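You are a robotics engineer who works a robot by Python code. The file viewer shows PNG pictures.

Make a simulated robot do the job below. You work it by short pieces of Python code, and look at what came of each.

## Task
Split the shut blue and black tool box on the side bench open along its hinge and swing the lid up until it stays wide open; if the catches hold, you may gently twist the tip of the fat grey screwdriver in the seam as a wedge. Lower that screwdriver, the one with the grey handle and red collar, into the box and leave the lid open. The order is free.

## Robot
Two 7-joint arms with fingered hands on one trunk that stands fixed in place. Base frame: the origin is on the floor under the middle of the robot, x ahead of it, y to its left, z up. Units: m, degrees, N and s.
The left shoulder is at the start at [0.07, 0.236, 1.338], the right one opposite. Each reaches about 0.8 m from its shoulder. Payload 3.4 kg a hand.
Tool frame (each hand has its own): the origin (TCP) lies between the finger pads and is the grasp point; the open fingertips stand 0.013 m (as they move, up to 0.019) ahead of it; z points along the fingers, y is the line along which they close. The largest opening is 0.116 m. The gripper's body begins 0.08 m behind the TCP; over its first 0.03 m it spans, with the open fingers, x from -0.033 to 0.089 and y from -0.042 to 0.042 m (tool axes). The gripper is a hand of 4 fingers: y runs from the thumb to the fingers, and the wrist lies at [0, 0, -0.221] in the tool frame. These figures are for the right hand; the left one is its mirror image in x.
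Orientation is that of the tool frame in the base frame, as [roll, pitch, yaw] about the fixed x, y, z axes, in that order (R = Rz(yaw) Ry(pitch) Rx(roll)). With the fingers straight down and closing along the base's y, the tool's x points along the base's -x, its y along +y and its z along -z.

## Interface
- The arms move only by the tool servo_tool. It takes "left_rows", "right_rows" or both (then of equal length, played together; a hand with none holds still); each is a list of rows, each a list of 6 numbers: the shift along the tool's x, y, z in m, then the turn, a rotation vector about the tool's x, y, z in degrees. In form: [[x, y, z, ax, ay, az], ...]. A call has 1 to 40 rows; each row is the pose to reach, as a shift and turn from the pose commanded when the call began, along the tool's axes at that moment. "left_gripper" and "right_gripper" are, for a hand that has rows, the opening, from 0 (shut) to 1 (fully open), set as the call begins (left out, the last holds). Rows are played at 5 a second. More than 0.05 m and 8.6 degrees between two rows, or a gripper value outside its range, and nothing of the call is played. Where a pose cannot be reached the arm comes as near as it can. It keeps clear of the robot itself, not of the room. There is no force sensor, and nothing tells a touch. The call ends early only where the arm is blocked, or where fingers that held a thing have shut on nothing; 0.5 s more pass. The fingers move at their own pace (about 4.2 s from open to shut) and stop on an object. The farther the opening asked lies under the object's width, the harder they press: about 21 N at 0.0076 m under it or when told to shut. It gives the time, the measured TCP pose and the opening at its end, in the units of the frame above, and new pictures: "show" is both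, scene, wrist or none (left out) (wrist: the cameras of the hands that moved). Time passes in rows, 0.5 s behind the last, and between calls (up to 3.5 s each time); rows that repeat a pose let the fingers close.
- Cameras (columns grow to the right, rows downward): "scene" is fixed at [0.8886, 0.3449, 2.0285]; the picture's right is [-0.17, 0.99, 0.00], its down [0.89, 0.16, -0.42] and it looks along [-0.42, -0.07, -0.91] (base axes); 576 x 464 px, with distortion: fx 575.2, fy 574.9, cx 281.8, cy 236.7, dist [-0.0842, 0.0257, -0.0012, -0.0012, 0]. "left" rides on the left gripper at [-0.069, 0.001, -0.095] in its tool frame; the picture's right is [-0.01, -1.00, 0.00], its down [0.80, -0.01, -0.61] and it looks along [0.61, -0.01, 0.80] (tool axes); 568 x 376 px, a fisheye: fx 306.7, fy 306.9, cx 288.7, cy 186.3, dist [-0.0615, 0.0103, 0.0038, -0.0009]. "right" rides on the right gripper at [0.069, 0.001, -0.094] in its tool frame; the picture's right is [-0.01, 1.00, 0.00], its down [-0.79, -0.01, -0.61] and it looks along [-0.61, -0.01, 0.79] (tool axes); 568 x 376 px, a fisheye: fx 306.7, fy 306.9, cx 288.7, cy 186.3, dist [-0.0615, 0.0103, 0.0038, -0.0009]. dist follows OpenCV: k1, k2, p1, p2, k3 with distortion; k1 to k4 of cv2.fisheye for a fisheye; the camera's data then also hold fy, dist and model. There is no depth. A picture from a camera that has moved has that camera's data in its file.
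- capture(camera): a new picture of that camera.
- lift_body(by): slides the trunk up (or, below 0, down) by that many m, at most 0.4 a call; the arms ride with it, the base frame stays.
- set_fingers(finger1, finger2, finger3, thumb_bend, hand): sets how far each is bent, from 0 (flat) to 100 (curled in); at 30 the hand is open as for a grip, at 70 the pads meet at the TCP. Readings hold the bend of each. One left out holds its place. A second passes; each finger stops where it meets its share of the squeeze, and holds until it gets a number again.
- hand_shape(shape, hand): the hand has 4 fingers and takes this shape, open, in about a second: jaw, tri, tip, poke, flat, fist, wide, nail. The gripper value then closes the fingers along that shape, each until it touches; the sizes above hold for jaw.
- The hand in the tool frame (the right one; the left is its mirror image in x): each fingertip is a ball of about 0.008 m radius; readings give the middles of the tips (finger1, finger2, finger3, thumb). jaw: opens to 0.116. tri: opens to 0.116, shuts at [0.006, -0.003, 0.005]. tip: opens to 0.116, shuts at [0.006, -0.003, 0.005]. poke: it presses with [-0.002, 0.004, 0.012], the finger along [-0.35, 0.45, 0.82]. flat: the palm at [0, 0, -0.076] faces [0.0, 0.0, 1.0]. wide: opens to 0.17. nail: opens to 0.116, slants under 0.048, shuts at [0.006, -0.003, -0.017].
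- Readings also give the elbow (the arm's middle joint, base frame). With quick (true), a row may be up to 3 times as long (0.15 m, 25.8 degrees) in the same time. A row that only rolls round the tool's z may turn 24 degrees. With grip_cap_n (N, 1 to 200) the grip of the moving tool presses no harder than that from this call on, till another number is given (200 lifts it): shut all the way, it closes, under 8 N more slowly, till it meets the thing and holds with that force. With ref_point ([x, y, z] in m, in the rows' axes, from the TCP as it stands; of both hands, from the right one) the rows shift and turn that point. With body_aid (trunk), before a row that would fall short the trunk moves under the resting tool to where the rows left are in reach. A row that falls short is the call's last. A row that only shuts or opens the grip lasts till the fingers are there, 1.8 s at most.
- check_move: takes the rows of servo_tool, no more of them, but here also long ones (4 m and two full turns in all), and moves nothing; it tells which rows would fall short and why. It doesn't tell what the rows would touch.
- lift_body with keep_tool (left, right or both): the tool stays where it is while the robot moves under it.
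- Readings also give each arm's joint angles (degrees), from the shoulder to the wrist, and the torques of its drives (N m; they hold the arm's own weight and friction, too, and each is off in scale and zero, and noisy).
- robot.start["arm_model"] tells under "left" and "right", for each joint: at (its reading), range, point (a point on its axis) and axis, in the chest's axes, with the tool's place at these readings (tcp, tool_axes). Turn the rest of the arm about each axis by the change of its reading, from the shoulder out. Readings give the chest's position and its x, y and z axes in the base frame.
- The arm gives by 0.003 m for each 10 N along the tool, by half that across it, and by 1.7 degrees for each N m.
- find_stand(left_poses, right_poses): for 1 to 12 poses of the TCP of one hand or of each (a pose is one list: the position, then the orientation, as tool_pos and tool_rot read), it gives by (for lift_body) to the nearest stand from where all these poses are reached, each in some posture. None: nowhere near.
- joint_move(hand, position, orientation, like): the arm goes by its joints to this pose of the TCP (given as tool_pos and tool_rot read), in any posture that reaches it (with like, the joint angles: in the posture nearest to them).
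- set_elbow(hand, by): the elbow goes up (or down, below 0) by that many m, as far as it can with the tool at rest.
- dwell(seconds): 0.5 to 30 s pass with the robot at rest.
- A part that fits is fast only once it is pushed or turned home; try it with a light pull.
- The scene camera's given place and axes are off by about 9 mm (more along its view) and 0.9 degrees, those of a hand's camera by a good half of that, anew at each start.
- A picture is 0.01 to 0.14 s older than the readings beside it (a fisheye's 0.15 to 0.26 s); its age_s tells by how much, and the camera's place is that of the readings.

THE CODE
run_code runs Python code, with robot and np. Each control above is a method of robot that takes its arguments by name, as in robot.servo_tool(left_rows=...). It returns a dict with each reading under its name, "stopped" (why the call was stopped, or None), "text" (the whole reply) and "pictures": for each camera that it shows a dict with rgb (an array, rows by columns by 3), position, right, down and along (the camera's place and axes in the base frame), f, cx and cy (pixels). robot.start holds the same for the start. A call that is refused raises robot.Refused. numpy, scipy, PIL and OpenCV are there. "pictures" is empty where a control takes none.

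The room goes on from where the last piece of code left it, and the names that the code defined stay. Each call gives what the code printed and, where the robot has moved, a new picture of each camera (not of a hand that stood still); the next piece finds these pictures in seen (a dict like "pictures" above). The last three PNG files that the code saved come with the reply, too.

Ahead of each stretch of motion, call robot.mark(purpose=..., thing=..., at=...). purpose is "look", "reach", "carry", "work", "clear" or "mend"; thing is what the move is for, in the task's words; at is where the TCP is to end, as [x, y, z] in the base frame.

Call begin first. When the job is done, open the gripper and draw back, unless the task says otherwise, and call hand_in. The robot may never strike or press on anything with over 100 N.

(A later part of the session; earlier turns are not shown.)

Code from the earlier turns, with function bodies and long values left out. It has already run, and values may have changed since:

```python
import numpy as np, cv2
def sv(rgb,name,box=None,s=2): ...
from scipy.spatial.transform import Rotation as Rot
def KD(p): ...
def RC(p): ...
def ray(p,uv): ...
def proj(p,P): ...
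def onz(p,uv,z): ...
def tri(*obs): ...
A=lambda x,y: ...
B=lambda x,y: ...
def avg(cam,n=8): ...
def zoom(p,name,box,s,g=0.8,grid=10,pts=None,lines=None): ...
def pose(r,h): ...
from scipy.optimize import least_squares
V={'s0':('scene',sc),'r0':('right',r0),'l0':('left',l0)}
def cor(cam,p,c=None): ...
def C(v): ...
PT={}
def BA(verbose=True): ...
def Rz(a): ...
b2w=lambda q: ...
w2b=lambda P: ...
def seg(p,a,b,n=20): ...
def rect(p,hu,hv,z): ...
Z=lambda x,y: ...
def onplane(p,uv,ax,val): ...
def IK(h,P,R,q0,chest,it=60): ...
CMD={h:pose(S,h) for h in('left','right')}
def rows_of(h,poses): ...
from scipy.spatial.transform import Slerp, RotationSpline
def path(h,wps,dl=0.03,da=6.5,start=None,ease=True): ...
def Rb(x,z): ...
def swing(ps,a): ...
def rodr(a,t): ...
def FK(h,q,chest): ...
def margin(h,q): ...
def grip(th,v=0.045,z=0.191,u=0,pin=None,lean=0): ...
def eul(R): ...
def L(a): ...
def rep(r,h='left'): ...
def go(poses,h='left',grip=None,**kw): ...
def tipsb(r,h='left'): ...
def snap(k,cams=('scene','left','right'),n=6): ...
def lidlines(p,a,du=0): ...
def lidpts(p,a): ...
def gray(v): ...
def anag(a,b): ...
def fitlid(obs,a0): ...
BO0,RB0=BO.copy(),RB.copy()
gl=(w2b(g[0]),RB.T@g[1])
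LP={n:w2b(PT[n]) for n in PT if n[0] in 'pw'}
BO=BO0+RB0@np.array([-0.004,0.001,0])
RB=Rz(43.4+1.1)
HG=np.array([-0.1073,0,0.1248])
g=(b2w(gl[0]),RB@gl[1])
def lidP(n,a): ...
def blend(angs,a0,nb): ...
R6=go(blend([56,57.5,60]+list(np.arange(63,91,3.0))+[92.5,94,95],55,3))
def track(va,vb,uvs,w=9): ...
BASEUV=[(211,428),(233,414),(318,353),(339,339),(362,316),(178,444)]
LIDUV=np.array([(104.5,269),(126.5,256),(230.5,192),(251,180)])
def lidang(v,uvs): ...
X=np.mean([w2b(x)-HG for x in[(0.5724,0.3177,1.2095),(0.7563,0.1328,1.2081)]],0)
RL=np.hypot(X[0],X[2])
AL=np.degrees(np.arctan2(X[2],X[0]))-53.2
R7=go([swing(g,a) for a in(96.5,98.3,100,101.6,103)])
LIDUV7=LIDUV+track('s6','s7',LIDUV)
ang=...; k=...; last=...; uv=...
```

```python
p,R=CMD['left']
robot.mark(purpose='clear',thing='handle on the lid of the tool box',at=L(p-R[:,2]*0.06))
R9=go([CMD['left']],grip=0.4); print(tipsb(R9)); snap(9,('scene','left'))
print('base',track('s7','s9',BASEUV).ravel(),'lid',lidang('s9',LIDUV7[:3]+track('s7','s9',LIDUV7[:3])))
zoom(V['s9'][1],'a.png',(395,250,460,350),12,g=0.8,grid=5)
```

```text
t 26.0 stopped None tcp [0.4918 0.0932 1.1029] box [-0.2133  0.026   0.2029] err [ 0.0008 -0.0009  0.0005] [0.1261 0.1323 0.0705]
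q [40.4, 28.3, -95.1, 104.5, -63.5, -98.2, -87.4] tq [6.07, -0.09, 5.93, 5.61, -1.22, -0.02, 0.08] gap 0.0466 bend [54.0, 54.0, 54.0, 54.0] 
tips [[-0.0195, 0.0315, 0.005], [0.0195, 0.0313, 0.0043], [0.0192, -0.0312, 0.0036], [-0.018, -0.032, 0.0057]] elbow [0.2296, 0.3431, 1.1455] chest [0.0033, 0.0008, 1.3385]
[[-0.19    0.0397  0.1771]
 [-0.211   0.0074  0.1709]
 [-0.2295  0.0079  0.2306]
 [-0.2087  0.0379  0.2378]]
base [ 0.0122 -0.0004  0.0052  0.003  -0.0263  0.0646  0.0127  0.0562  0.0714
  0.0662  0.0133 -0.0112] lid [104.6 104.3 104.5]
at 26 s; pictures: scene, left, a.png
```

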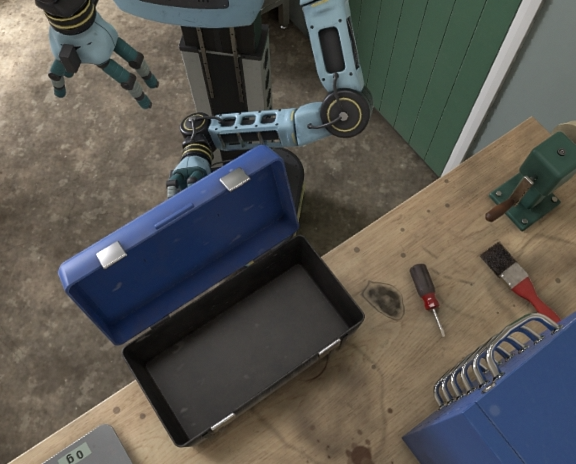

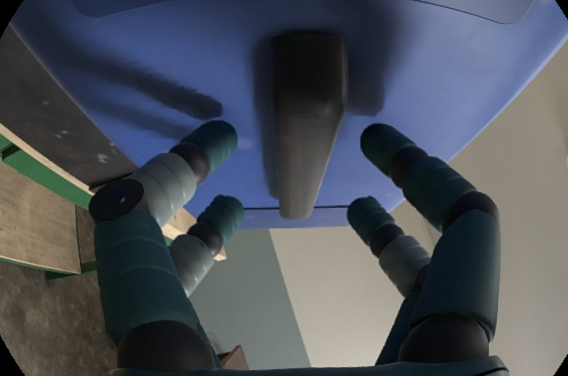

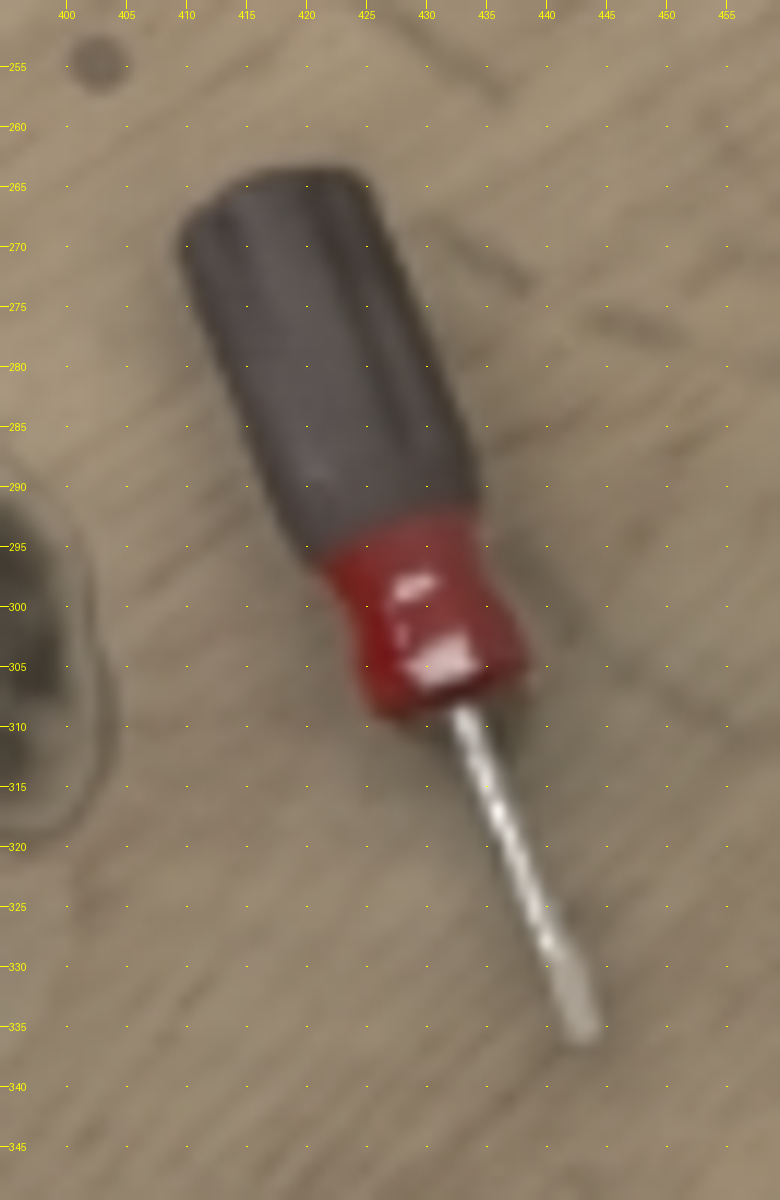

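```python
s_=C('s9')
butt=onz(s_,(417,266.5),0.9175); tip=onz(s_,(443.2,336.5),0.9165); mid=onz(s_,(422,279.5),0.9175); colA=onz(s_,(427.6,295),.9175)
ax=(tip-butt); ax[2]=0; ax/=np.linalg.norm(ax); print(butt,tip,mid,np.degrees(np.arctan2(ax[1],ax[0])),(colA-butt)@ax,(mid-butt)@ax,np.linalg.norm(onz(s_,(413.8,282.5),.9175)-onz(s_,(430.2,276.5),.9175)))
def Rw(head,tilt):
    a=np.array([np.cos(np.radians(head)),np.sin(np.radians(head)),0]); t=np.radians(tilt)
    z=a*np.sin(t)+np.array([0,0,-np.cos(t)]); x=a*np.cos(t)+np.array([0,0,np.sin(t)]); return np.c_[x,np.cross(z,x),z]
def boxd(P,lo,hi):
    lo=np.array(lo);hi=np.array(hi); d=np.maximum(lo-P,P-hi); return np.linalg.norm(np.maximum(d,0),axis=1)+np.minimum(d.max(1),0)
def obst(Pw):
    P=w2b(Pw); Pl=Rot.from_rotvec([0,np.radians(104.6),0]).apply(P-HG)+HG
    return {'lid':np.minimum.reduce([boxd(Pl,(-.1,-.2,.124),(.102,.2,.182)),boxd(Pl,(.1,.09,.108),(.108,.135,.15)),boxd(Pl,(-.013,-.085,.18),(.01,.085,.2))]),
     'base':np.minimum.reduce([boxd(P,(-.1,-.2,0),(-.094,.2,.124)),boxd(P,(.094,-.2,0),(.105,.2,.124)),boxd(P,(-.1,.194,0),(.1,.2,.124))]),
     'bench':boxd(P,(-.085,-1,-.04),(.7,.86,0)),'cab':boxd(P,(.26,.14,0),(.6,.45,.42)),'grinder':boxd(P,(-.02,.55,0),(.12,.85,.23))}
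def handsph(ty=0.04,sd=None):
    s=[]
    for x in(-.019,.019):
        for y in(-1,1): s+=[(x,y*ty,.005,.009),(x,y*(ty+.012),-.017,.01),(x,y*(ty*.45+.04),-.04,.012),(x,y*.04,-.07,.012),(x*.8,y*.025,-.095,.021),(x*.8,y*.022,-.115,.021)]
    s+=[(-.073,0,-.097,.02),(-.05,0,-.1,.01),(.04,0,-.09,.014),(.04,0,-.11,.014),(0,0,-.145,.037),(0,0,-.18,.04),(0,0,-.221,.055)]
    if sd is not None: s+=sd
    return np.array(s)
def clear(ps,pts,ty=0.04,sd=None):
    H=handsph(ty,sd); P=ps[0]+H[:,:3]@ps[1].T; r=H[:,3]
    fa=np.linspace(pts[5],pts[3],12); ua=np.linspace(pts[3],pts[1],6)
    Pa=np.r_[fa,ua]; ra=np.r_[np.full(10,.04),.05,.065,np.full(6,.05)]
    o={k:round(float((d-r).min()),3) for k,d in obst(P).items()}; oa={k:round(float((d-ra).min()),3) for k,d in obst(Pa).items()}
    k=min(o,key=o.get); ka=min(oa,key=oa.get); return o,(ka,oa[ka])
def sim(poses,q,ch,every=2,**kw):
    q=np.array(q,float)
    for i,ps in enumerate(poses):
        q,e,pts=IK('left',*ps,q,ch,10)
        if i%every==0 or i==len(poses)-1 or e>1e-3:
            o,a=clear(ps,pts,**kw); print(i,np.round(w2b(ps[0]),3),np.round(q).astype(int),round(e,3),{k:v for k,v in o.items() if v<0.08},'arm',a,np.round(pts[3],2))
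    return q
HEAD=np.degrees(np.arctan2(ax[1],ax[0])); TILT=22
Rg=Rw(HEAD,TILT); cen=butt+ax*0.037; cen[2]=0.9168
G=(cen-Rg[:,2]*0.005,Rg)
p,R=CMD['left']
def mixR(Ra,Rb_,w): return Slerp([0,1],Rot.from_matrix([Ra,Rb_]))(w).as_matrix()
preG=(G[0]-Rg[:,2]*0.09,Rg)
wps=[(b2w((-0.26,0.075,0.19)),R),(b2w((-0.275,0.2,0.18)),mixR(R,Rg,0.15)),(b2w((-0.22,0.33,0.17)),mixR(R,Rg,0.38)),(b2w((-0.08,0.385,0.15)),mixR(R,Rg,0.72)),preG]
pp=path('left',wps,dl=0.028,da=6); print(len(pp))
ch=np.array(R9['chest position'])
qg=sim(pp+[G],R9['left_joint angles'],ch)
print(robot.check_move(left_rows=rows_of('left',pp+[G]))['text'])
for hd,u,v in[(-45.5,0.02,0.055),(-55.5,0.015,0.055),(-65.5,0.01,0.06)]:
    Rp=Rw(hd,TILT); Pp=(b2w((u,v,0.022))-Rp[:,2]*0.005,Rp)
    for seed in([40,30,-20,50,70,-70,-120],[55,35,-60,50,100,-60,-120],[70,35,-90,50,130,-50,-120]):
        q,e,pts=IK('left',*Pp,seed,ch,12); print(hd,np.round(q),round(e,4),clear(Pp,pts,ty=.033),pts[3])
```

```text
[0.4379 0.5352 0.9175] [0.576  0.5998 0.9165] [0.4645 0.5478 0.9175] 25.069948179120363 0.06372789725462724 0.02945660140352985 0.03724812080590531
28
0 [-0.221  0.034  0.2  ] [ 39  29 -95 105 -65 -99 -87] 0.0 {'lid': 0.008} arm ('lid', 0.102) [0.23 0.34 1.14]
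2 [-0.252  0.066  0.192] [  34   30  -97  109  -71 -102  -89] 0.0 {'lid': 0.034} arm ('lid', 0.134) [0.21 0.35 1.13]
4 [-0.276  0.11   0.186] [  26   31  -97  114  -76 -108  -89] 0.0 {'lid': 0.065} arm ('lid', 0.17) [0.18 0.35 1.11]
6 [-0.279  0.169  0.182] [  18   37  -95  121  -80 -112  -84] 0.0 {'lid': 0.067} arm ('grinder', 0.191) [0.14 0.38 1.11]
8 [-0.27   0.222  0.178] [   8   43  -90  128  -82 -113  -77] 0.002 {'lid': 0.069} arm ('grinder', 0.191) [0.1  0.4  1.12]
9 [-0.262  0.25   0.176] [   3   48  -86  132  -82 -113  -71] 0.002 {'lid': 0.068} arm ('grinder', 0.192) [0.08 0.42 1.13]
10 [-0.252  0.277  0.175] [  -3   53  -82  136  -79 -113  -65] 0.002 {'lid': 0.078} arm ('grinder', 0.192) [0.07 0.44 1.15]
11 [-0.239  0.303  0.173] [  -7   58  -79  140  -76 -113  -58] 0.002 {} arm ('grinder', 0.19) [0.06 0.45 1.17]
12 [-0.225  0.324  0.171] [ -10   64  -75  142  -69 -113  -50] 0.013 {} arm ('grinder', 0.186) [0.05 0.47 1.19]
13 [-0.21   0.339  0.169] [ -11   70  -71  142  -61 -112  -42] 0.037 {} arm ('grinder', 0.183) [0.06 0.48 1.22]
14 [-0.193  0.351  0.166] [ -12   77  -67  142  -52 -110  -34] 0.061 {} arm ('grinder', 0.183) [0.06 0.5  1.25]
15 [-0.175  0.36   0.164] [ -11   85  -63  142  -40 -107  -24] 0.085 {} arm ('grinder', 0.191) [0.07 0.51 1.29]
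16 [-0.156  0.367  0.162] [  -9   93  -60  142  -28 -102  -15] 0.104 {} arm ('lid', 0.195) [0.08 0.51 1.33]
17 [-0.137  0.373  0.159] [ -5 101 -57 142 -17 -94  -7] 0.113 {} arm ('lid', 0.181) [0.09 0.51 1.37]
18 [-0.117  0.378  0.156] [ -1 107 -56 142  -7 -84  -2] 0.105 {} arm ('lid', 0.172) [0.09 0.5  1.4 ]
19 [-0.097  0.382  0.153] [  3 111 -55 142   1 -74   1] 0.078 {} arm ('lid', 0.166) [0.08 0.5  1.42]
20 [-0.077  0.386  0.149] [  5 113 -53 142   9 -65   1] 0.039 {} arm ('lid', 0.161) [0.08 0.5  1.43]
22 [-0.035  0.389  0.138] [  7 115 -49 135  27 -48  -4] 0.0 {} arm ('lid', 0.16) [0.08 0.49 1.43]
24 [0.011 0.386 0.123] [  2 110 -40 119  51 -38 -20] 0.0 {} arm ('grinder', 0.146) [0.09 0.5  1.42]
26 [0.051 0.38  0.108] [ -3 101 -28 103  73 -40 -42] 0.0 {} arm ('grinder', 0.122) [0.1  0.51 1.37]
28 [0.091 0.367 0.021] [  6  68 -22  81  58 -53 -60] 0.0 {'bench': 0.001} arm ('grinder', 0.068) [0.11 0.48 1.23]
left hand would fall short: row 14, 15, 16, 17, 18, 19, 20, 21, 22, 23, 24, 25, 26, 27, 28, 29 (row 14: joint 4 at its end (1 is at the shoulder); short by 0.022 m and 6.0 degrees; another posture of the arm reaches the last pose; with body_aid the robot looks for a place from which the rows are in reach)
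left fingertips at the last pose, as now bent (base frame): [[0.469, 0.515, 0.91], [0.5, 0.53, 0.925], [0.474, 0.586, 0.925], [0.443, 0.573, 0.91]]
-45.5 [  49.   24.  -34.   43.   57.  -68. -137.] 0.0 ({'lid': 0.082, 'base': 0.007, 'bench': 0.006, 'cab': 0.18, 'grinder': 0.355}, ('lid', 0.028)) [0.2791 0.334  1.189 ]
-45.5 [  60.   32.  -69.   43.   85.  -57. -133.] 0.0 ({'lid': 0.082, 'base': 0.007, 'bench': 0.006, 'cab': 0.18, 'grinder': 0.355}, ('lid', 0.044)) [0.2885 0.3576 1.2238]
-45.5 [  71.   33. -100.   43.  110.  -48. -134.] 0.0 ({'lid': 0.082, 'base': 0.007, 'bench': 0.006, 'cab': 0.18, 'grinder': 0.355}, ('lid', 0.049)) [0.3015 0.3606 1.257 ]
-55.5 [  52.   23.  -35.   36.   60.  -70. -150.] 0.0 ({'lid': 0.08, 'base': 0.007, 'bench': 0.006, 'cab': 0.175, 'grinder': 0.357}, ('lid', 0.027)) [0.2896 0.3256 1.199 ]
-55.5 [  61.   29.  -68.   36.   88.  -61. -148.] 0.0 ({'lid': 0.08, 'base': 0.007, 'bench': 0.006, 'cab': 0.175, 'grinder': 0.357}, ('lid', 0.04)) [0.2963 0.3444 1.2255]
-55.5 [  70.   30.  -96.   36.  114.  -53. -149.] 0.0 ({'lid': 0.08, 'base': 0.007, 'bench': 0.006, 'cab': 0.175, 'grinder': 0.357}, ('lid', 0.045)) [0.3059 0.3478 1.2512]
-65.5 [  55.   21.  -35.   29.   62.  -72. -164.] 0.0 ({'lid': 0.078, 'base': 0.009, 'bench': 0.006, 'cab': 0.166, 'grinder': 0.355}, ('lid', 0.026)) [0.2996 0.3174 1.2104]
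-65.5 [  62.   26.  -67.   29.   91.  -65. -162.] 0.0 ({'lid': 0.078, 'base': 0.009, 'bench': 0.006, 'cab': 0.166, 'grinder': 0.355}, ('lid', 0.036)) [0.3039 0.331  1.2288]
-65.5 [  69.   27.  -94.   29.  116.  -59. -164.] 0.0 ({'lid': 0.078, 'base': 0.009, 'bench': 0.006, 'cab': 0.166, 'grinder': 0.355}, ('lid', 0.04)) [0.3105 0.3339 1.2471]
at 26 s; pictures: scene
```

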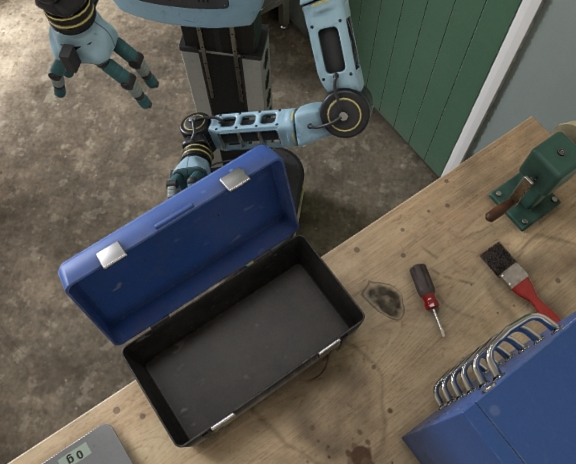

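```python
cen=butt+ax*0.034; cen[2]=0.9172
G=(cen-Rg[:,2]*0.005,Rg); preG=(G[0]-Rg[:,2]*0.085,Rg)
qa=np.array(R9['left_joint angles']); qa,_,_=IK('left',*CMD['left'],qa,ch,8)
qb,e,pts=IK('left',*preG,[15,55,-15,98,55,-65,-75],ch,8); print(qb,e,pts[3])
from scipy.special import comb
ts=np.linspace(0,1,25); Bz=np.array([comb(5,k)*ts**k*(1-ts)**(5-k) for k in range(6)]).T
H=handsph(0.042)
def qpath(x): return Bz@np.vstack([qa,x.reshape(4,7),qb])
def res(x):
    Q=qpath(x); out=[]; Ps=[];Rs=[]
    for i,q in enumerate(Q):
        p,R,pts,_=FK('left',q,ch); Ps.append(p); Rs.append(R)
        P=np.r_[p+H[:,:3]@R.T,np.linspace(pts[5],pts[3],6)]; r=np.r_[H[:,3],np.full(5,.04),.065]
        for k,d in obst(P).items():
            need=min(0.05,0.012*i) if k=='lid' else 0.05
            out.append(max(0,need-(d-r).min())*(1500 if i else 0))
        out.append(max(0,10-margin('left',q))*3); out.append(max(0,q[1]-68))
    Ps=np.array(Ps)
    return np.r_[out,np.diff(Q,axis=0).ravel()*.5,np.diff(Ps,axis=0).ravel()*300,np.diff(Ps,2,axis=0).ravel()*600,np.diff(np.array(Rs),axis=0).ravel()*30]
s=least_squares(res,np.linspace(qa,qb,6)[1:5].ravel(),max_nfev=40)
Q=qpath(s.x)
def orth(R): U,_,Vt=np.linalg.svd(R); return U@Vt
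W=[(lambda f:(f[0],orth(f[1])))(FK('left',q,ch)) for q in Q[2:-2:2]]+[preG]
pp=path('left',W,dl=0.026,da=6); print(len(pp))
qg=sim(pp+[G],R9['left_joint angles'],ch,every=1)
print(np.round(Q[::3]))
print(robot.check_move(left_rows=rows_of('left',pp+[G]))['text'])
```

```text
[-24.6654  71.0039  15.0197  99.7993  59.2561 -63.91   -56.9812] 3.497587970175816e-08 [0.0619 0.4965 1.2532]
26
0 [-0.218  0.034  0.2  ] [ 39  29 -94 105 -65 -99 -86] 0.0 {'lid': 0.006} arm ('lid', 0.101) [0.23 0.34 1.14]
1 [-0.224  0.049  0.195] [  36   29  -94  107  -66 -100  -85] 0.0 {'lid': 0.011} arm ('lid', 0.113) [0.22 0.34 1.13]
2 [-0.233  0.072  0.186] [  32   30  -94  109  -68 -103  -83] 0.0 {'lid': 0.01} arm ('lid', 0.131) [0.2  0.35 1.13]
3 [-0.241  0.094  0.177] [  29   31  -93  111  -70 -105  -81] 0.0 {'lid': 0.027} arm ('lid', 0.149) [0.19 0.35 1.12]
4 [-0.248  0.117  0.168] [  25   33  -92  113  -71 -107  -78] 0.0 {'lid': 0.04} arm ('lid', 0.166) [0.17 0.36 1.12]
5 [-0.254  0.14   0.158] [  21   34  -92  115  -72 -109  -75] 0.0 {'lid': 0.047} arm ('lid', 0.184) [0.16 0.36 1.11]
6 [-0.257  0.164  0.149] [  17   36  -90  117  -72 -110  -72] 0.0 {'lid': 0.051} arm ('grinder', 0.196) [0.14 0.37 1.11]
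7 [-0.258  0.188  0.139] [  13   38  -88  120  -71 -111  -68] 0.0 {'lid': 0.054} arm ('grinder', 0.197) [0.12 0.38 1.11]
8 [-0.253  0.21   0.13 ] [   9   40  -86  123  -69 -112  -63] 0.0 {'lid': 0.056} arm ('grinder', 0.197) [0.11 0.39 1.11]
9 [-0.244  0.23   0.121] [   6   43  -82  125  -66 -112  -59] 0.0 {'lid': 0.051} arm ('grinder', 0.196) [0.1  0.4  1.12]
10 [-0.229  0.246  0.114] [   3   46  -78  128  -61 -111  -55] 0.0 {'lid': 0.048} arm ('grinder', 0.193) [0.09 0.41 1.13]
11 [-0.214  0.263  0.107] [   1   49  -73  130  -55 -110  -51] 0.0 {'lid': 0.055} arm ('grinder', 0.19) [0.08 0.42 1.14]
12 [-0.193  0.275  0.102] [  -1   52  -67  132  -47 -109  -47] 0.0 {'lid': 0.061} arm ('grinder', 0.184) [0.08 0.43 1.15]
13 [-0.171  0.286  0.098] [  -2   55  -61  133  -38 -106  -44] 0.0 {'lid': 0.06} arm ('lid', 0.162) [0.08 0.45 1.16]
14 [-0.147  0.295  0.095] [  -3   58  -54  134  -28 -104  -41] 0.0 {'lid': 0.056, 'base': 0.07} arm ('lid', 0.132) [0.08 0.46 1.18]
15 [-0.123  0.303  0.093] [  -3   62  -47  134  -18 -100  -38] 0.0 {'lid': 0.05, 'base': 0.062, 'bench': 0.07} arm ('lid', 0.103) [0.08 0.47 1.19]
16 [-0.098  0.31   0.093] [ -3  66 -41 133  -7 -96 -36] 0.0 {'lid': 0.053, 'base': 0.057, 'bench': 0.057} arm ('lid', 0.079) [0.09 0.48 1.21]
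17 [-0.075  0.318  0.093] [ -3  71 -35 131   4 -90 -34] 0.0 {'lid': 0.05, 'base': 0.053, 'bench': 0.051} arm ('lid', 0.065) [0.09 0.49 1.23]
18 [-0.053  0.326  0.093] [ -4  75 -30 129  14 -84 -32] 0.0 {'lid': 0.052, 'base': 0.055, 'bench': 0.052} arm ('lid', 0.067) [0.09 0.5  1.25]
19 [-0.032  0.334  0.094] [ -5  80 -26 125  24 -77 -31] 0.0 {'lid': 0.063, 'base': 0.062, 'bench': 0.055} arm ('lid', 0.078) [0.09 0.5  1.28]
20 [-0.013  0.342  0.095] [ -6  85 -23 121  34 -69 -30] 0.0 {'lid': 0.077, 'base': 0.07, 'bench': 0.06} arm ('lid', 0.092) [0.09 0.51 1.3 ]
21 [0.005 0.351 0.096] [ -7  91 -22 117  43 -61 -30] 0.0 {'base': 0.079, 'bench': 0.064} arm ('lid', 0.114) [0.1  0.51 1.33]
22 [0.023 0.36  0.097] [ -7  94 -22 112  53 -53 -33] 0.0 {'bench': 0.069} arm ('lid', 0.141) [0.1  0.51 1.35]
23 [0.041 0.369 0.099] [ -7  97 -23 106  63 -46 -38] 0.0 {'bench': 0.074} arm ('grinder', 0.13) [0.1  0.51 1.36]
24 [0.052 0.376 0.1  ] [ -6  97 -24 102  71 -43 -43] 0.0 {'bench': 0.078} arm ('grinder', 0.119) [0.1  0.51 1.36]
25 [0.058 0.379 0.101] [ -6  97 -24 100  75 -42 -46] 0.0 {} arm ('grinder', 0.114) [0.1  0.51 1.36]
26 [0.088 0.368 0.022] [  4  68 -20  82  58 -53 -60] 0.0 {'bench': 0.001} arm ('grinder', 0.068) [0.11 0.48 1.23]
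[[  40.   28.  -95.  104.  -63.  -98.  -87.]
 [  20.   33.  -88.  113.  -74. -104.  -79.]
 [   2.   38.  -78.  121.  -76. -105.  -68.]
 [  -9.   43.  -66.  128.  -67. -104.  -59.]
 [ -15.   48.  -50.  133.  -48. -101.  -52.]
 [ -17.   54.  -31.  134.  -23.  -96.  -48.]
 [ -19.   58.  -11.  129.    5.  -88.  -48.]
 [ -22.   64.    7.  117.   32.  -76.  -51.]
 [ -25.   71.   15.  100.   59.  -64.  -57.]]
every row is in reach
left fingertips at the last pose, as now bent (base frame): [[0.466, 0.514, 0.91], [0.497, 0.529, 0.925], [0.471, 0.585, 0.925], [0.44, 0.571, 0.91]]
at 26 s; pictures: scene
```

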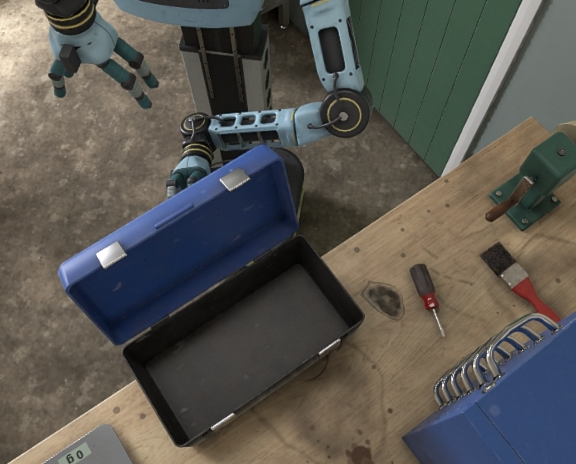

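```python
p,R=CMD['left']
W2=[(p-R[:,2]*0.055,R)]+[(w[0]-RB[:,0]*d,w[1]) for w,d in zip(W[1:],[0.008,0.004]+[0]*20)]
pp=path('left',W2,dl=0.026,da=6); print(len(pp))
qg=sim(pp+[G],R9['left_joint angles'],ch,every=2)
Rp=Rw(-47,TILT); PL=(b2w((0.012,0.05,0.0225))-Rp[:,2]*0.005,Rp)
up=np.array([0,0,1.])
CW=[(G[0]+up*0.05,Rg),(b2w((0.085,0.35,0.14)),mixR(Rg,Rp,0.15)),(b2w((0.06,0.27,0.185)),mixR(Rg,Rp,0.5)),(b2w((0.025,0.15,0.18)),mixR(Rg,Rp,0.9)),(PL[0]+up*0.115+RB[:,1]*0.025,Rp)]
cp=path('left',CW,dl=0.026,da=6,start=G)
SD=[tuple(Rg.T@(cen+ax*d-G[0]))+(r,) for d,r in[(-.02,.02),(0,.0185),(.025,.0185),(.05,.016),(.08,.004),(.1,.004),(.118,.004)]]
sim(cp+path('left',[PL],start=cp[-1]),qg,ch,ty=.026,sd=SD)
seq=pp[1::2]+[G]+cp[1::2]+path('left',[PL],start=cp[-1],ease=False); print(len(seq))
print(robot.check_move(left_rows=rows_of('left',seq))['text'])
print(robot.check_move(left_rows=rows_of('left',pp))['text'])
```

```text
27
0 [-0.223  0.031  0.201] [ 39  28 -95 104 -65 -99 -88] 0.0 {'lid': 0.01} arm ('lid', 0.101) [0.23 0.34 1.14]
2 [-0.255  0.054  0.19 ] [  34   27  -96  107  -70 -102  -89] 0.0 {'lid': 0.037} arm ('lid', 0.129) [0.21 0.34 1.13]
4 [-0.268  0.095  0.174] [  26   28  -94  110  -73 -107  -84] 0.0 {'lid': 0.049} arm ('lid', 0.162) [0.18 0.34 1.11]
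6 [-0.263  0.147  0.155] [  18   33  -91  115  -74 -110  -75] 0.0 {'lid': 0.056} arm ('lid', 0.194) [0.15 0.36 1.11]
8 [-0.261  0.193  0.137] [  11   38  -87  121  -72 -111  -67] 0.0 {'lid': 0.059} arm ('grinder', 0.201) [0.12 0.38 1.11]
10 [-0.241  0.234  0.12 ] [   4   43  -80  126  -65 -111  -58] 0.0 {'lid': 0.049} arm ('grinder', 0.198) [0.09 0.4  1.12]
12 [-0.21   0.266  0.106] [  -1   49  -71  131  -54 -110  -51] 0.0 {'lid': 0.057} arm ('grinder', 0.191) [0.08 0.42 1.14]
14 [-0.167  0.288  0.097] [  -3   55  -59  134  -37 -106  -44] 0.0 {'lid': 0.061} arm ('lid', 0.157) [0.08 0.45 1.16]
16 [-0.119  0.304  0.093] [ -4  62 -45 134 -17 -99 -38] 0.0 {'lid': 0.05, 'base': 0.061, 'bench': 0.068} arm ('lid', 0.1) [0.08 0.47 1.19]
18 [-0.072  0.319  0.093] [ -5  70 -33 131   5 -90 -34] 0.0 {'lid': 0.05, 'base': 0.053, 'bench': 0.051} arm ('lid', 0.065) [0.09 0.49 1.23]
20 [-0.031  0.335  0.094] [ -7  80 -24 125  25 -77 -31] 0.0 {'lid': 0.064, 'base': 0.063, 'bench': 0.056} arm ('lid', 0.079) [0.09 0.5  1.28]
22 [0.006 0.352 0.096] [-10  91 -20 117  43 -60 -30] 0.0 {'base': 0.079, 'bench': 0.064} arm ('lid', 0.115) [0.1  0.51 1.33]
24 [0.041 0.37  0.099] [ -9  97 -21 106  64 -46 -37] 0.0 {'bench': 0.074} arm ('grinder', 0.13) [0.1  0.51 1.36]
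26 [0.058 0.379 0.101] [ -8  98 -22 100  75 -42 -45] 0.0 {} arm ('grinder', 0.114) [0.1  0.51 1.36]
27 [0.088 0.368 0.022] [  3  67 -18  82  57 -53 -61] 0.0 {'bench': 0.001} arm ('grinder', 0.068) [0.1  0.48 1.23]
0 [0.088 0.368 0.031] [  3  68 -18  83  58 -54 -60] 0.0 {'bench': 0.006, 'cab': 0.055} arm ('grinder', 0.07) [0.1  0.49 1.23]
2 [0.088 0.368 0.073] [  0  75 -14  88  63 -57 -58] 0.0 {'bench': 0.049, 'cab': 0.055} arm ('grinder', 0.085) [0.1  0.5  1.26]
4 [0.086 0.356 0.127] [ -3  83 -10  93  73 -58 -66] 0.0 {'cab': 0.063} arm ('grinder', 0.117) [0.1  0.51 1.3 ]
6 [0.08  0.332 0.16 ] [  3  82  -9  94  77 -63 -77] 0.0 {} arm ('grinder', 0.138) [0.1  0.51 1.3 ]
8 [0.066 0.29  0.182] [ 16  75 -13  94  75 -72 -88] 0.0 {'base': 0.057} arm ('grinder', 0.145) [0.12 0.5  1.27]
10 [0.052 0.245 0.185] [ 27  67 -19  92  72 -78 -98] 0.0 {'base': 0.04} arm ('grinder', 0.138) [0.15 0.48 1.25]
12 [0.037 0.194 0.183] [  36   58  -25   88   71  -82 -108] 0.0 {'base': 0.036} arm ('grinder', 0.125) [0.18 0.46 1.23]
14 [0.024 0.145 0.179] [  44   50  -31   81   69  -85 -117] 0.0 {'base': 0.04} arm ('lid', 0.12) [0.22 0.44 1.22]
16 [0.015 0.099 0.158] [  49   43  -36   73   66  -83 -121] 0.0 {'lid': 0.071, 'base': 0.049} arm ('lid', 0.089) [0.25 0.41 1.22]
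18 [0.012 0.077 0.142] [  51   38  -38   68   65  -81 -124] 0.0 {'lid': 0.065, 'base': 0.041} arm ('lid', 0.073) [0.26 0.39 1.22]
20 [0.012 0.071 0.113] [  50   36  -40   64   65  -77 -126] 0.0 {'lid': 0.058, 'base': 0.023} arm ('lid', 0.063) [0.26 0.38 1.21]
22 [0.012 0.058 0.056] [  50   31  -42   53   64  -70 -131] 0.0 {'lid': 0.064, 'base': 0.012, 'bench': 0.031} arm ('lid', 0.042) [0.27 0.36 1.2 ]
24 [0.012 0.052 0.027] [  51   27  -43   45   64  -66 -135] 0.0 {'lid': 0.075, 'base': 0.017, 'bench': 0.002} arm ('lid', 0.029) [0.28 0.34 1.19]
27
every row is in reach
left fingertips at the last pose, as now bent (base frame): [[0.601, 0.26, 0.915], [0.625, 0.234, 0.931], [0.67, 0.277, 0.931], [0.648, 0.302, 0.916]]
every row is in reach
left fingertips at the last pose, as now bent (base frame): [[0.437, 0.5, 0.989], [0.469, 0.515, 1.004], [0.442, 0.571, 1.004], [0.411, 0.558, 0.989]]
at 26 s; pictures: scene
```

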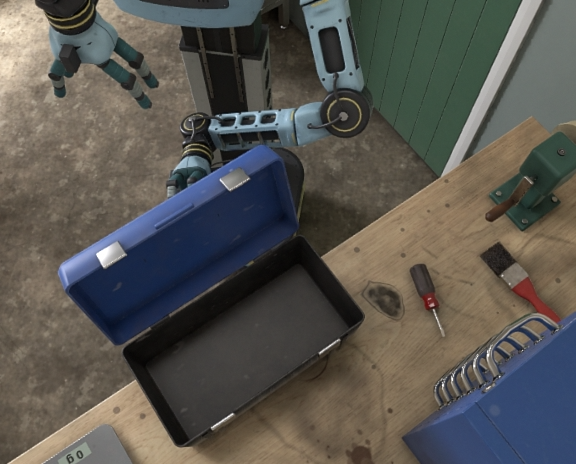

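```python
robot.mark(purpose='reach',thing='screwdriver with the grey handle and red collar',at=L(G[0]))
R10=go(pp,grip=0.56); snap(10,('scene','left'))
print('base',track('s7','s10',BASEUV).ravel(),'lid',lidang('s10',LIDUV7[:3]+track('s7','s10',LIDUV7[:3])))
sidev=np.cross(up,ax)
hl=[seg(C('l10'),butt+s*sidev*0.018,butt+ax*0.066+s*sidev*0.018) for s in(-1,1)]+[seg(C('l10'),butt,tip)]
zoom(V['l10'][1],'a.png',(0,0,568,376),2.5,grid=20,pts=proj(C('l10'),[PT[n] for n in PT if n[0] in 'bs']),lines=hl)
```

```text
t 32.0 stopped None tcp [0.4373 0.5367 0.9999] box [0.0586 0.3805 0.0999] err [ 0.0004  0.0016 -0.0007] [-0.3286 -0.0965  0.0172]
q [-14.6, 54.3, 19.5, 100.5, 47.9, -76.7, -67.0] tq [3.54, 7.74, 8.17, 5.06, -0.32, 0.26, 0.1] gap 0.0646 bend [48.0, 48.0, 48.0, 48.0] 
tips [[-0.0188, 0.0402, 0.0054], [0.0193, 0.0398, 0.0052], [0.0181, -0.0396, 0.005], [-0.0178, -0.04, 0.0056]] elbow [0.0576, 0.4652, 1.1848] chest [0.0034, 0.0019, 1.3372]
base [ 0.0176 -0.0051  0.0038  0.004  -0.0215  0.0625  0.0062  0.0698  0.0985
  0.0709  0.0146 -0.0122] lid [104.6 104.3 104.9]
at 32 s; pictures: scene, left, a.png
```

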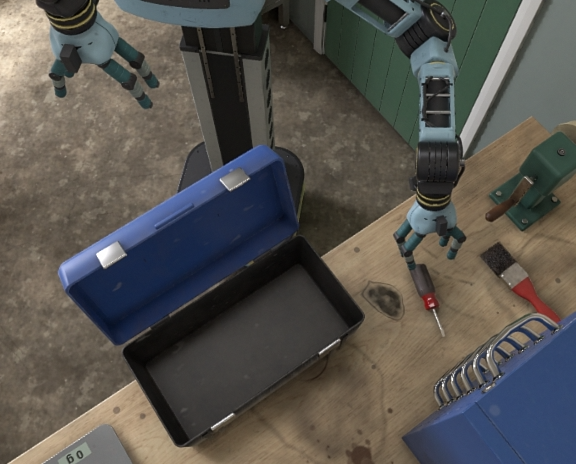

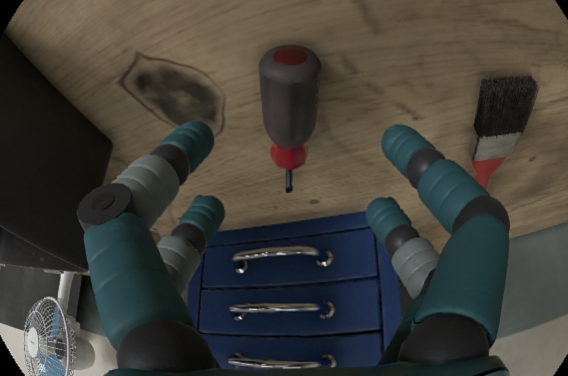

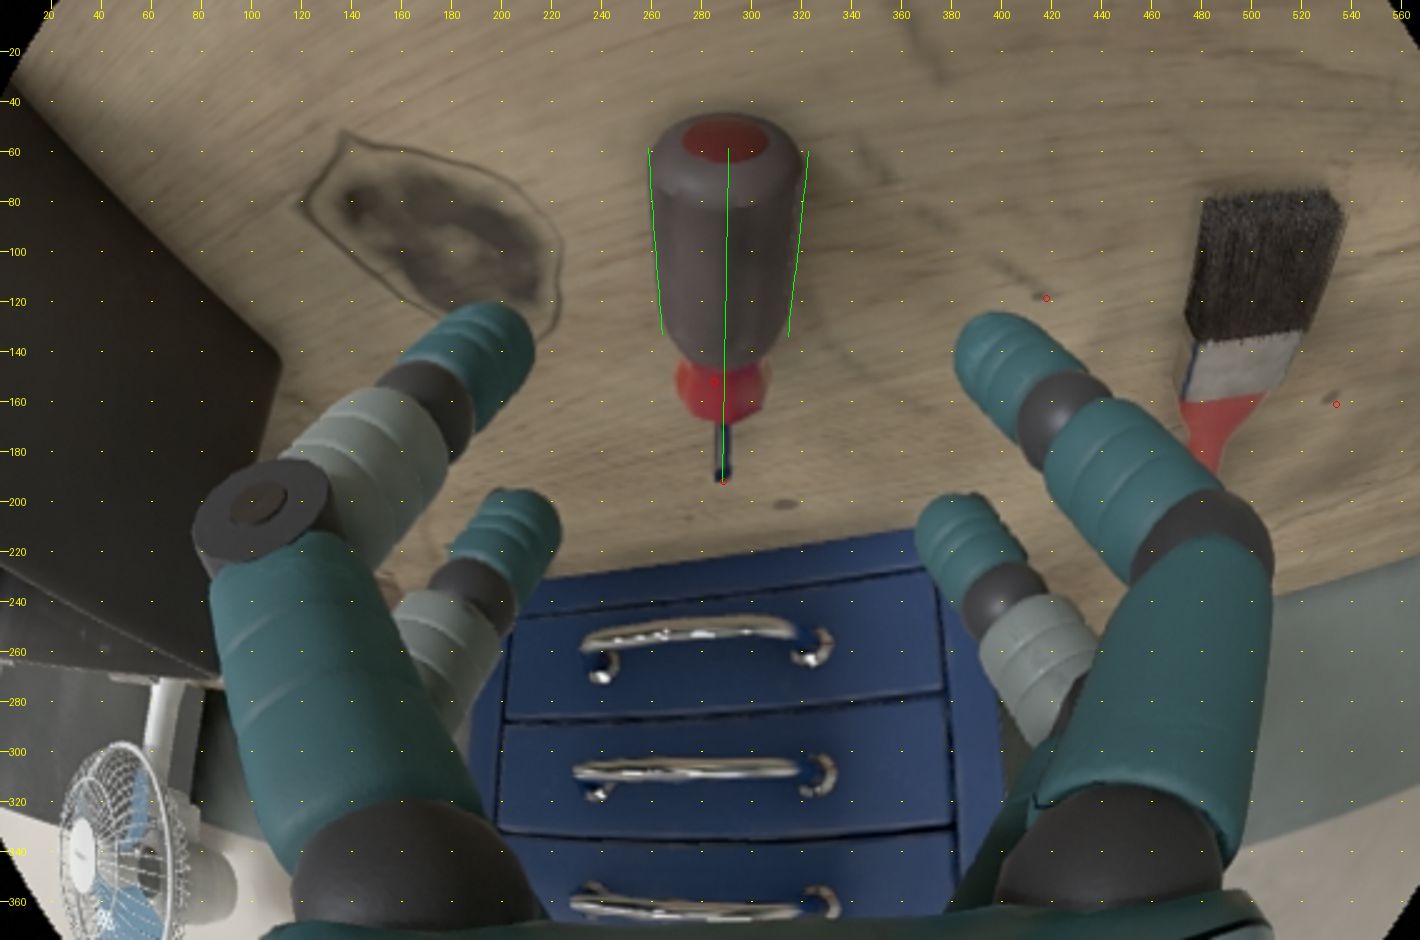

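```python
zs=[]
for a,b in[((368.3,281),(137,52)),((361,294),(118,82)),((470.8,284),(415,118)),((557.3,280.2),(531.5,158.5))]:
    X,e=tri((C('s0'),a),(C('l10'),b)); zs.append(X[2]); print(X,e)
print('tip',tri((C('s0'),(443.2,336.5)),(C('l10'),(288.5,192))))
zb=float(np.mean(zs[:3])); print(zb); assert 0.895<zb<0.903
G=(G[0]+Rg[:,1]*0.0025+up*((zb-0.900)*0.5+0.0003),Rg)
r=go(path('left',[G],dl=0.016)); print(tipsb(r))
R11=go([G],grip=0.0); print(tipsb(R11)); snap(11,('scene','left'))
zoom(V['l11'][1],'a.png',(60,0,520,340),3,grid=20)
zoom(V['s11'][1],'b.png',(370,200,500,350),6,grid=20)
```

```text
[0.4798 0.4414 0.8993] [0.0004, 0.0004]
[0.5109 0.4294 0.9011] [0.0001, 0.0001]
[0.451  0.6521 0.8992] [0.001, 0.001]
[0.412  0.8352 0.8963] [0.0019, 0.0019]
tip (array([0.5759, 0.5998, 0.9163]), [0.0, 0.0])
0.899873026714696
t 34.6 stopped None tcp [0.4691 0.5468 0.9225] box [0.0884 0.3655 0.0225] err [ 0.0009 -0.0006  0.0004] [-0.2411 -0.1272  0.0548]
q [-1.5, 50.0, 4.0, 82.9, 43.3, -65.8, -71.3] tq [4.72, 8.72, 7.58, 5.83, -0.23, 0.27, 0.08] gap 0.0646 bend [48.0, 48.0, 48.0, 48.0] 
tips [[-0.0188, 0.0402, 0.0054], [0.0193, 0.0398, 0.0052], [0.0181, -0.0396, 0.005], [-0.0178, -0.04, 0.0056]] elbow [0.0922, 0.4471, 1.1631] chest [0.0037, 0.002, 1.3372]
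[[0.0605 0.3326 0.0105]
 [0.0939 0.3213 0.0251]
 [0.1191 0.3966 0.0246]
 [0.0881 0.4079 0.0105]]
t 36.8 stopped None tcp [0.4695 0.547  0.923 ] box [0.0888 0.3653 0.023 ] err [ 0.0014 -0.0007  0.0009] [-0.3618 -0.1906 -0.0831]
q [-1.6, 50.0, 4.1, 83.1, 43.2, -65.7, -71.2] tq [3.69, 7.38, 6.22, 5.08, 0.11, -0.08, 0.05] gap 0.0285 bend [60.0, 61.0, 61.0, 61.0] 
tips [[-0.0187, 0.0219, 0.0039], [0.0189, 0.0212, 0.0043], [0.0193, -0.021, 0.0042], [-0.0187, -0.02, 0.0049]] elbow [0.0922, 0.4471, 1.1631] chest [0.0039, 0.0021, 1.3373]
[[0.0666 0.3499 0.0124]
 [0.0998 0.339  0.0263]
 [0.1142 0.3786 0.0263]
 [0.0809 0.3893 0.0113]]
at 37 s; pictures: scene, left, a.png, b.png
```

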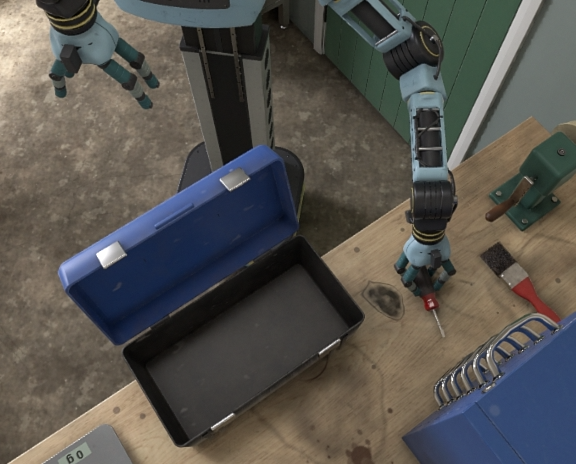

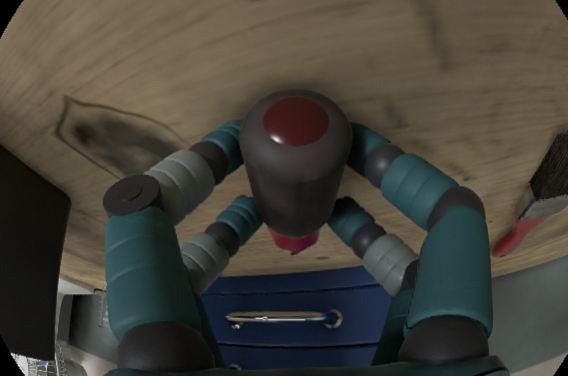

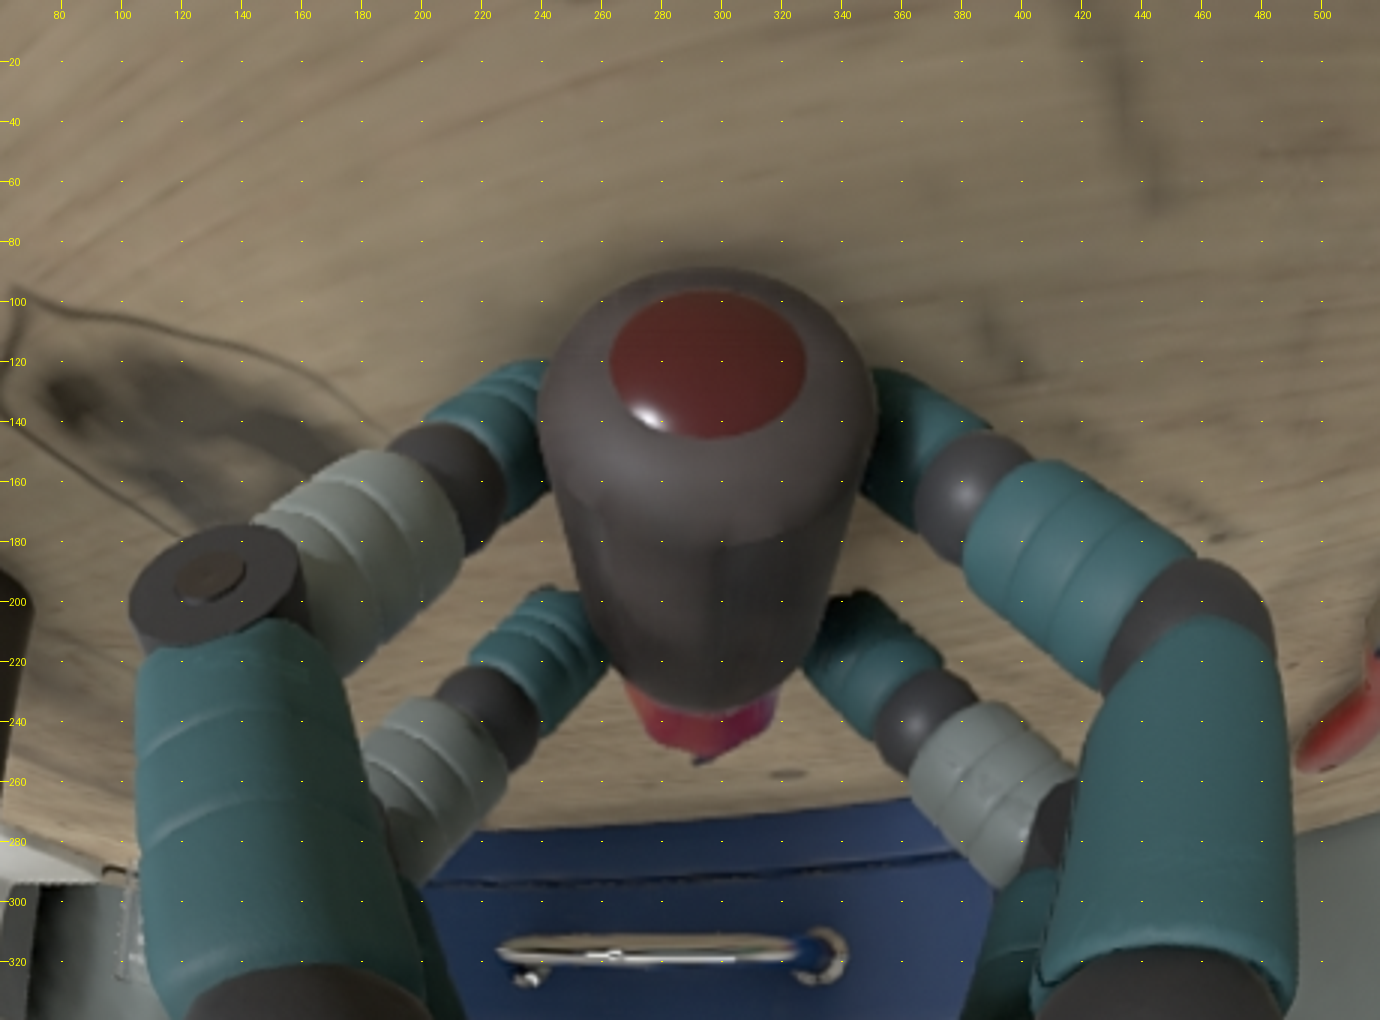

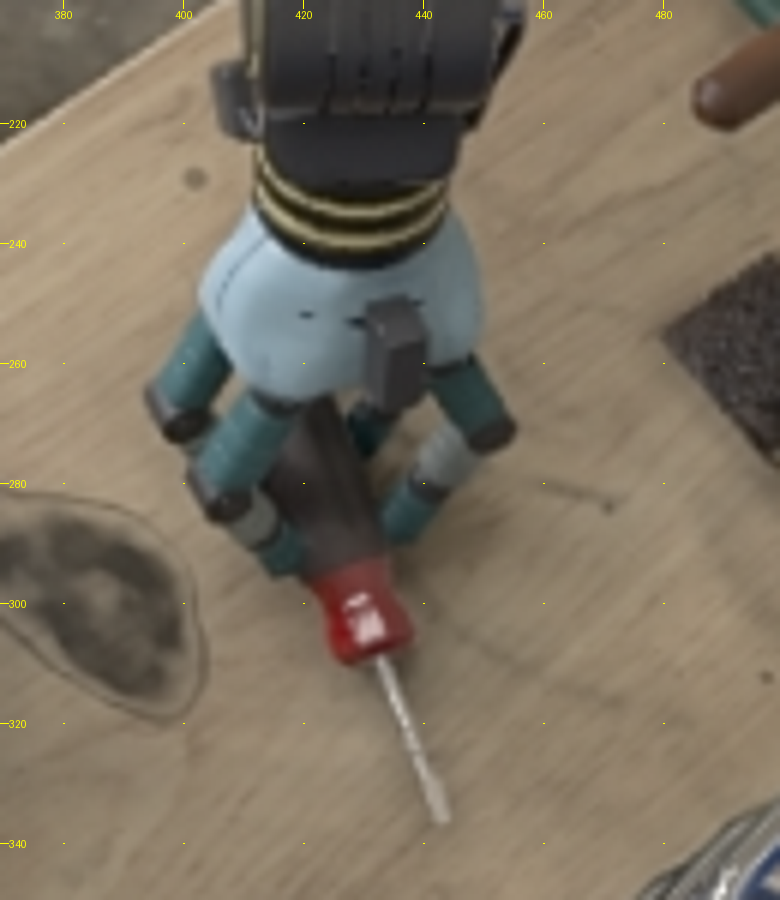

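```python
robot.mark(purpose='carry',thing='screwdriver with the grey handle and red collar',at=L(PL[0]))
r=go([(G[0]+up*d,Rg) for d in(0.006,0.018,0.034,0.05)]); snap(12,('left',),3)
def redc(v):
    im=np.asarray(V[v][1]['rgb']); out=[]
    for y0,y1 in[(70,170),(200,270)]:
        s=im[y0:y1,240:350]; m=(s[...,0]>1.6*s[...,1])&(s[...,0]>25); ys,xs=np.nonzero(m)
        out.append((xs.mean()+240,ys.mean()+y0,len(xs)) if len(xs) else (0,0,0))
    return np.array(out)
d=redc('l12')-redc('l11'); print(redc('l11'),d)
if np.abs(d[:,:2]).max()<5 and r['left_finger_gap']>0.025:
    cp=path('left',CW[1:],dl=0.026,da=6)
    R13=go(cp); snap(13)
    print(redc('l13')-redc('l11'))
    print('base',track('s7','s13',BASEUV).ravel())
    sim(path('left',[PL]),R13['left_joint angles'],np.array(R13['chest position']),every=1,ty=.03,sd=SD)
    zoom(V['l13'][1],'a.png',(0,0,568,376),2.5,g=0.55,grid=20,lines=rect(C('l13'),.1,.2,.124)+rect(C('l13'),.093,.193,.004))
    zoom(V['s13'][1],'b.png',(100,60,460,464),3.5,g=0.6,grid=20)
```

```text
t 38.2 stopped None tcp [0.4685 0.5479 0.9732] box [0.0887 0.3667 0.0732] err [0.0013 0.0007 0.0011] [-0.2413 -0.127  -0.0452]
q [-3.2, 54.1, 8.3, 89.4, 46.5, -72.2, -69.3] tq [5.76, 9.2, 8.28, 5.48, -0.15, 0.25, 0.02] gap 0.0284 bend [60.0, 61.0, 62.0, 61.0] 
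tips [[-0.0187, 0.0219, 0.0039], [0.0189, 0.0212, 0.0043], [0.0193, -0.021, 0.0042], [-0.0187, -0.02, 0.0049]] elbow [0.0908, 0.4605, 1.1804] chest [0.0039, 0.0022, 1.3372]
[[ 296.2726  120.4641 2366.    ]
 [ 293.2682  241.5675  548.    ]] [[ -0.2473   1.0539  88.    ]
 [  0.3216  -0.9777 -36.    ]]
t 42.3 stopped None tcp [0.6191 0.2883 1.0432] box [0.0142 0.0759 0.1432] err [ 0.0021 -0.0009  0.0011] [ 0.0117  0.4634 -0.0873]
q [47.9, 34.6, -29.2, 68.7, 58.7, -85.6, -126.1] tq [11.16, 2.41, 6.71, 6.07, 0.26, 0.29, 0.03] gap 0.0284 bend [61.0, 61.0, 61.0, 61.0] 
tips [[-0.0187, 0.0219, 0.0039], [0.0189, 0.0212, 0.0043], [0.0193, -0.021, 0.0042], [-0.0187, -0.02, 0.0049]] elbow [0.2597, 0.3801, 1.1991] chest [0.0034, 0.0008, 1.337]
[[   2.7246    4.1519 -952.    ]
 [  -2.0282   -0.2609 -473.    ]]
base [ 0.0132 -0.002   0.0005  0.0086  0.0866  0.0608 -0.3618  0.4644  0.8817
 -0.054   0.0202 -0.002 ]
0 [0.012 0.075 0.133] [  48   34  -30   67   59  -84 -127] 0.0 {'lid': 0.061, 'base': 0.033} arm ('lid', 0.063) [0.26 0.38 1.2 ]
1 [0.012 0.071 0.113] [  47   33  -31   64   58  -81 -128] 0.0 {'lid': 0.057, 'base': 0.022} arm ('lid', 0.057) [0.26 0.37 1.19]
2 [0.012 0.064 0.085] [  47   31  -32   59   57  -77 -130] 0.0 {'lid': 0.055, 'base': 0.015, 'bench': 0.06} arm ('lid', 0.047) [0.27 0.36 1.19]
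3 [0.012 0.058 0.056] [  47   28  -34   53   57  -73 -133] 0.0 {'lid': 0.062, 'base': 0.012, 'bench': 0.031} arm ('lid', 0.036) [0.27 0.35 1.19]
4 [0.012 0.054 0.037] [  48   26  -34   48   57  -70 -135] 0.0 {'lid': 0.072, 'base': 0.016, 'bench': 0.012} arm ('lid', 0.029) [0.27 0.34 1.19]
5 [0.012 0.052 0.027] [  48   24  -35   45   57  -68 -137] 0.0 {'lid': 0.075, 'base': 0.016, 'bench': 0.002} arm ('lid', 0.025) [0.28 0.33 1.19]
at 42 s; pictures: scene, left, a.png, b.png
```

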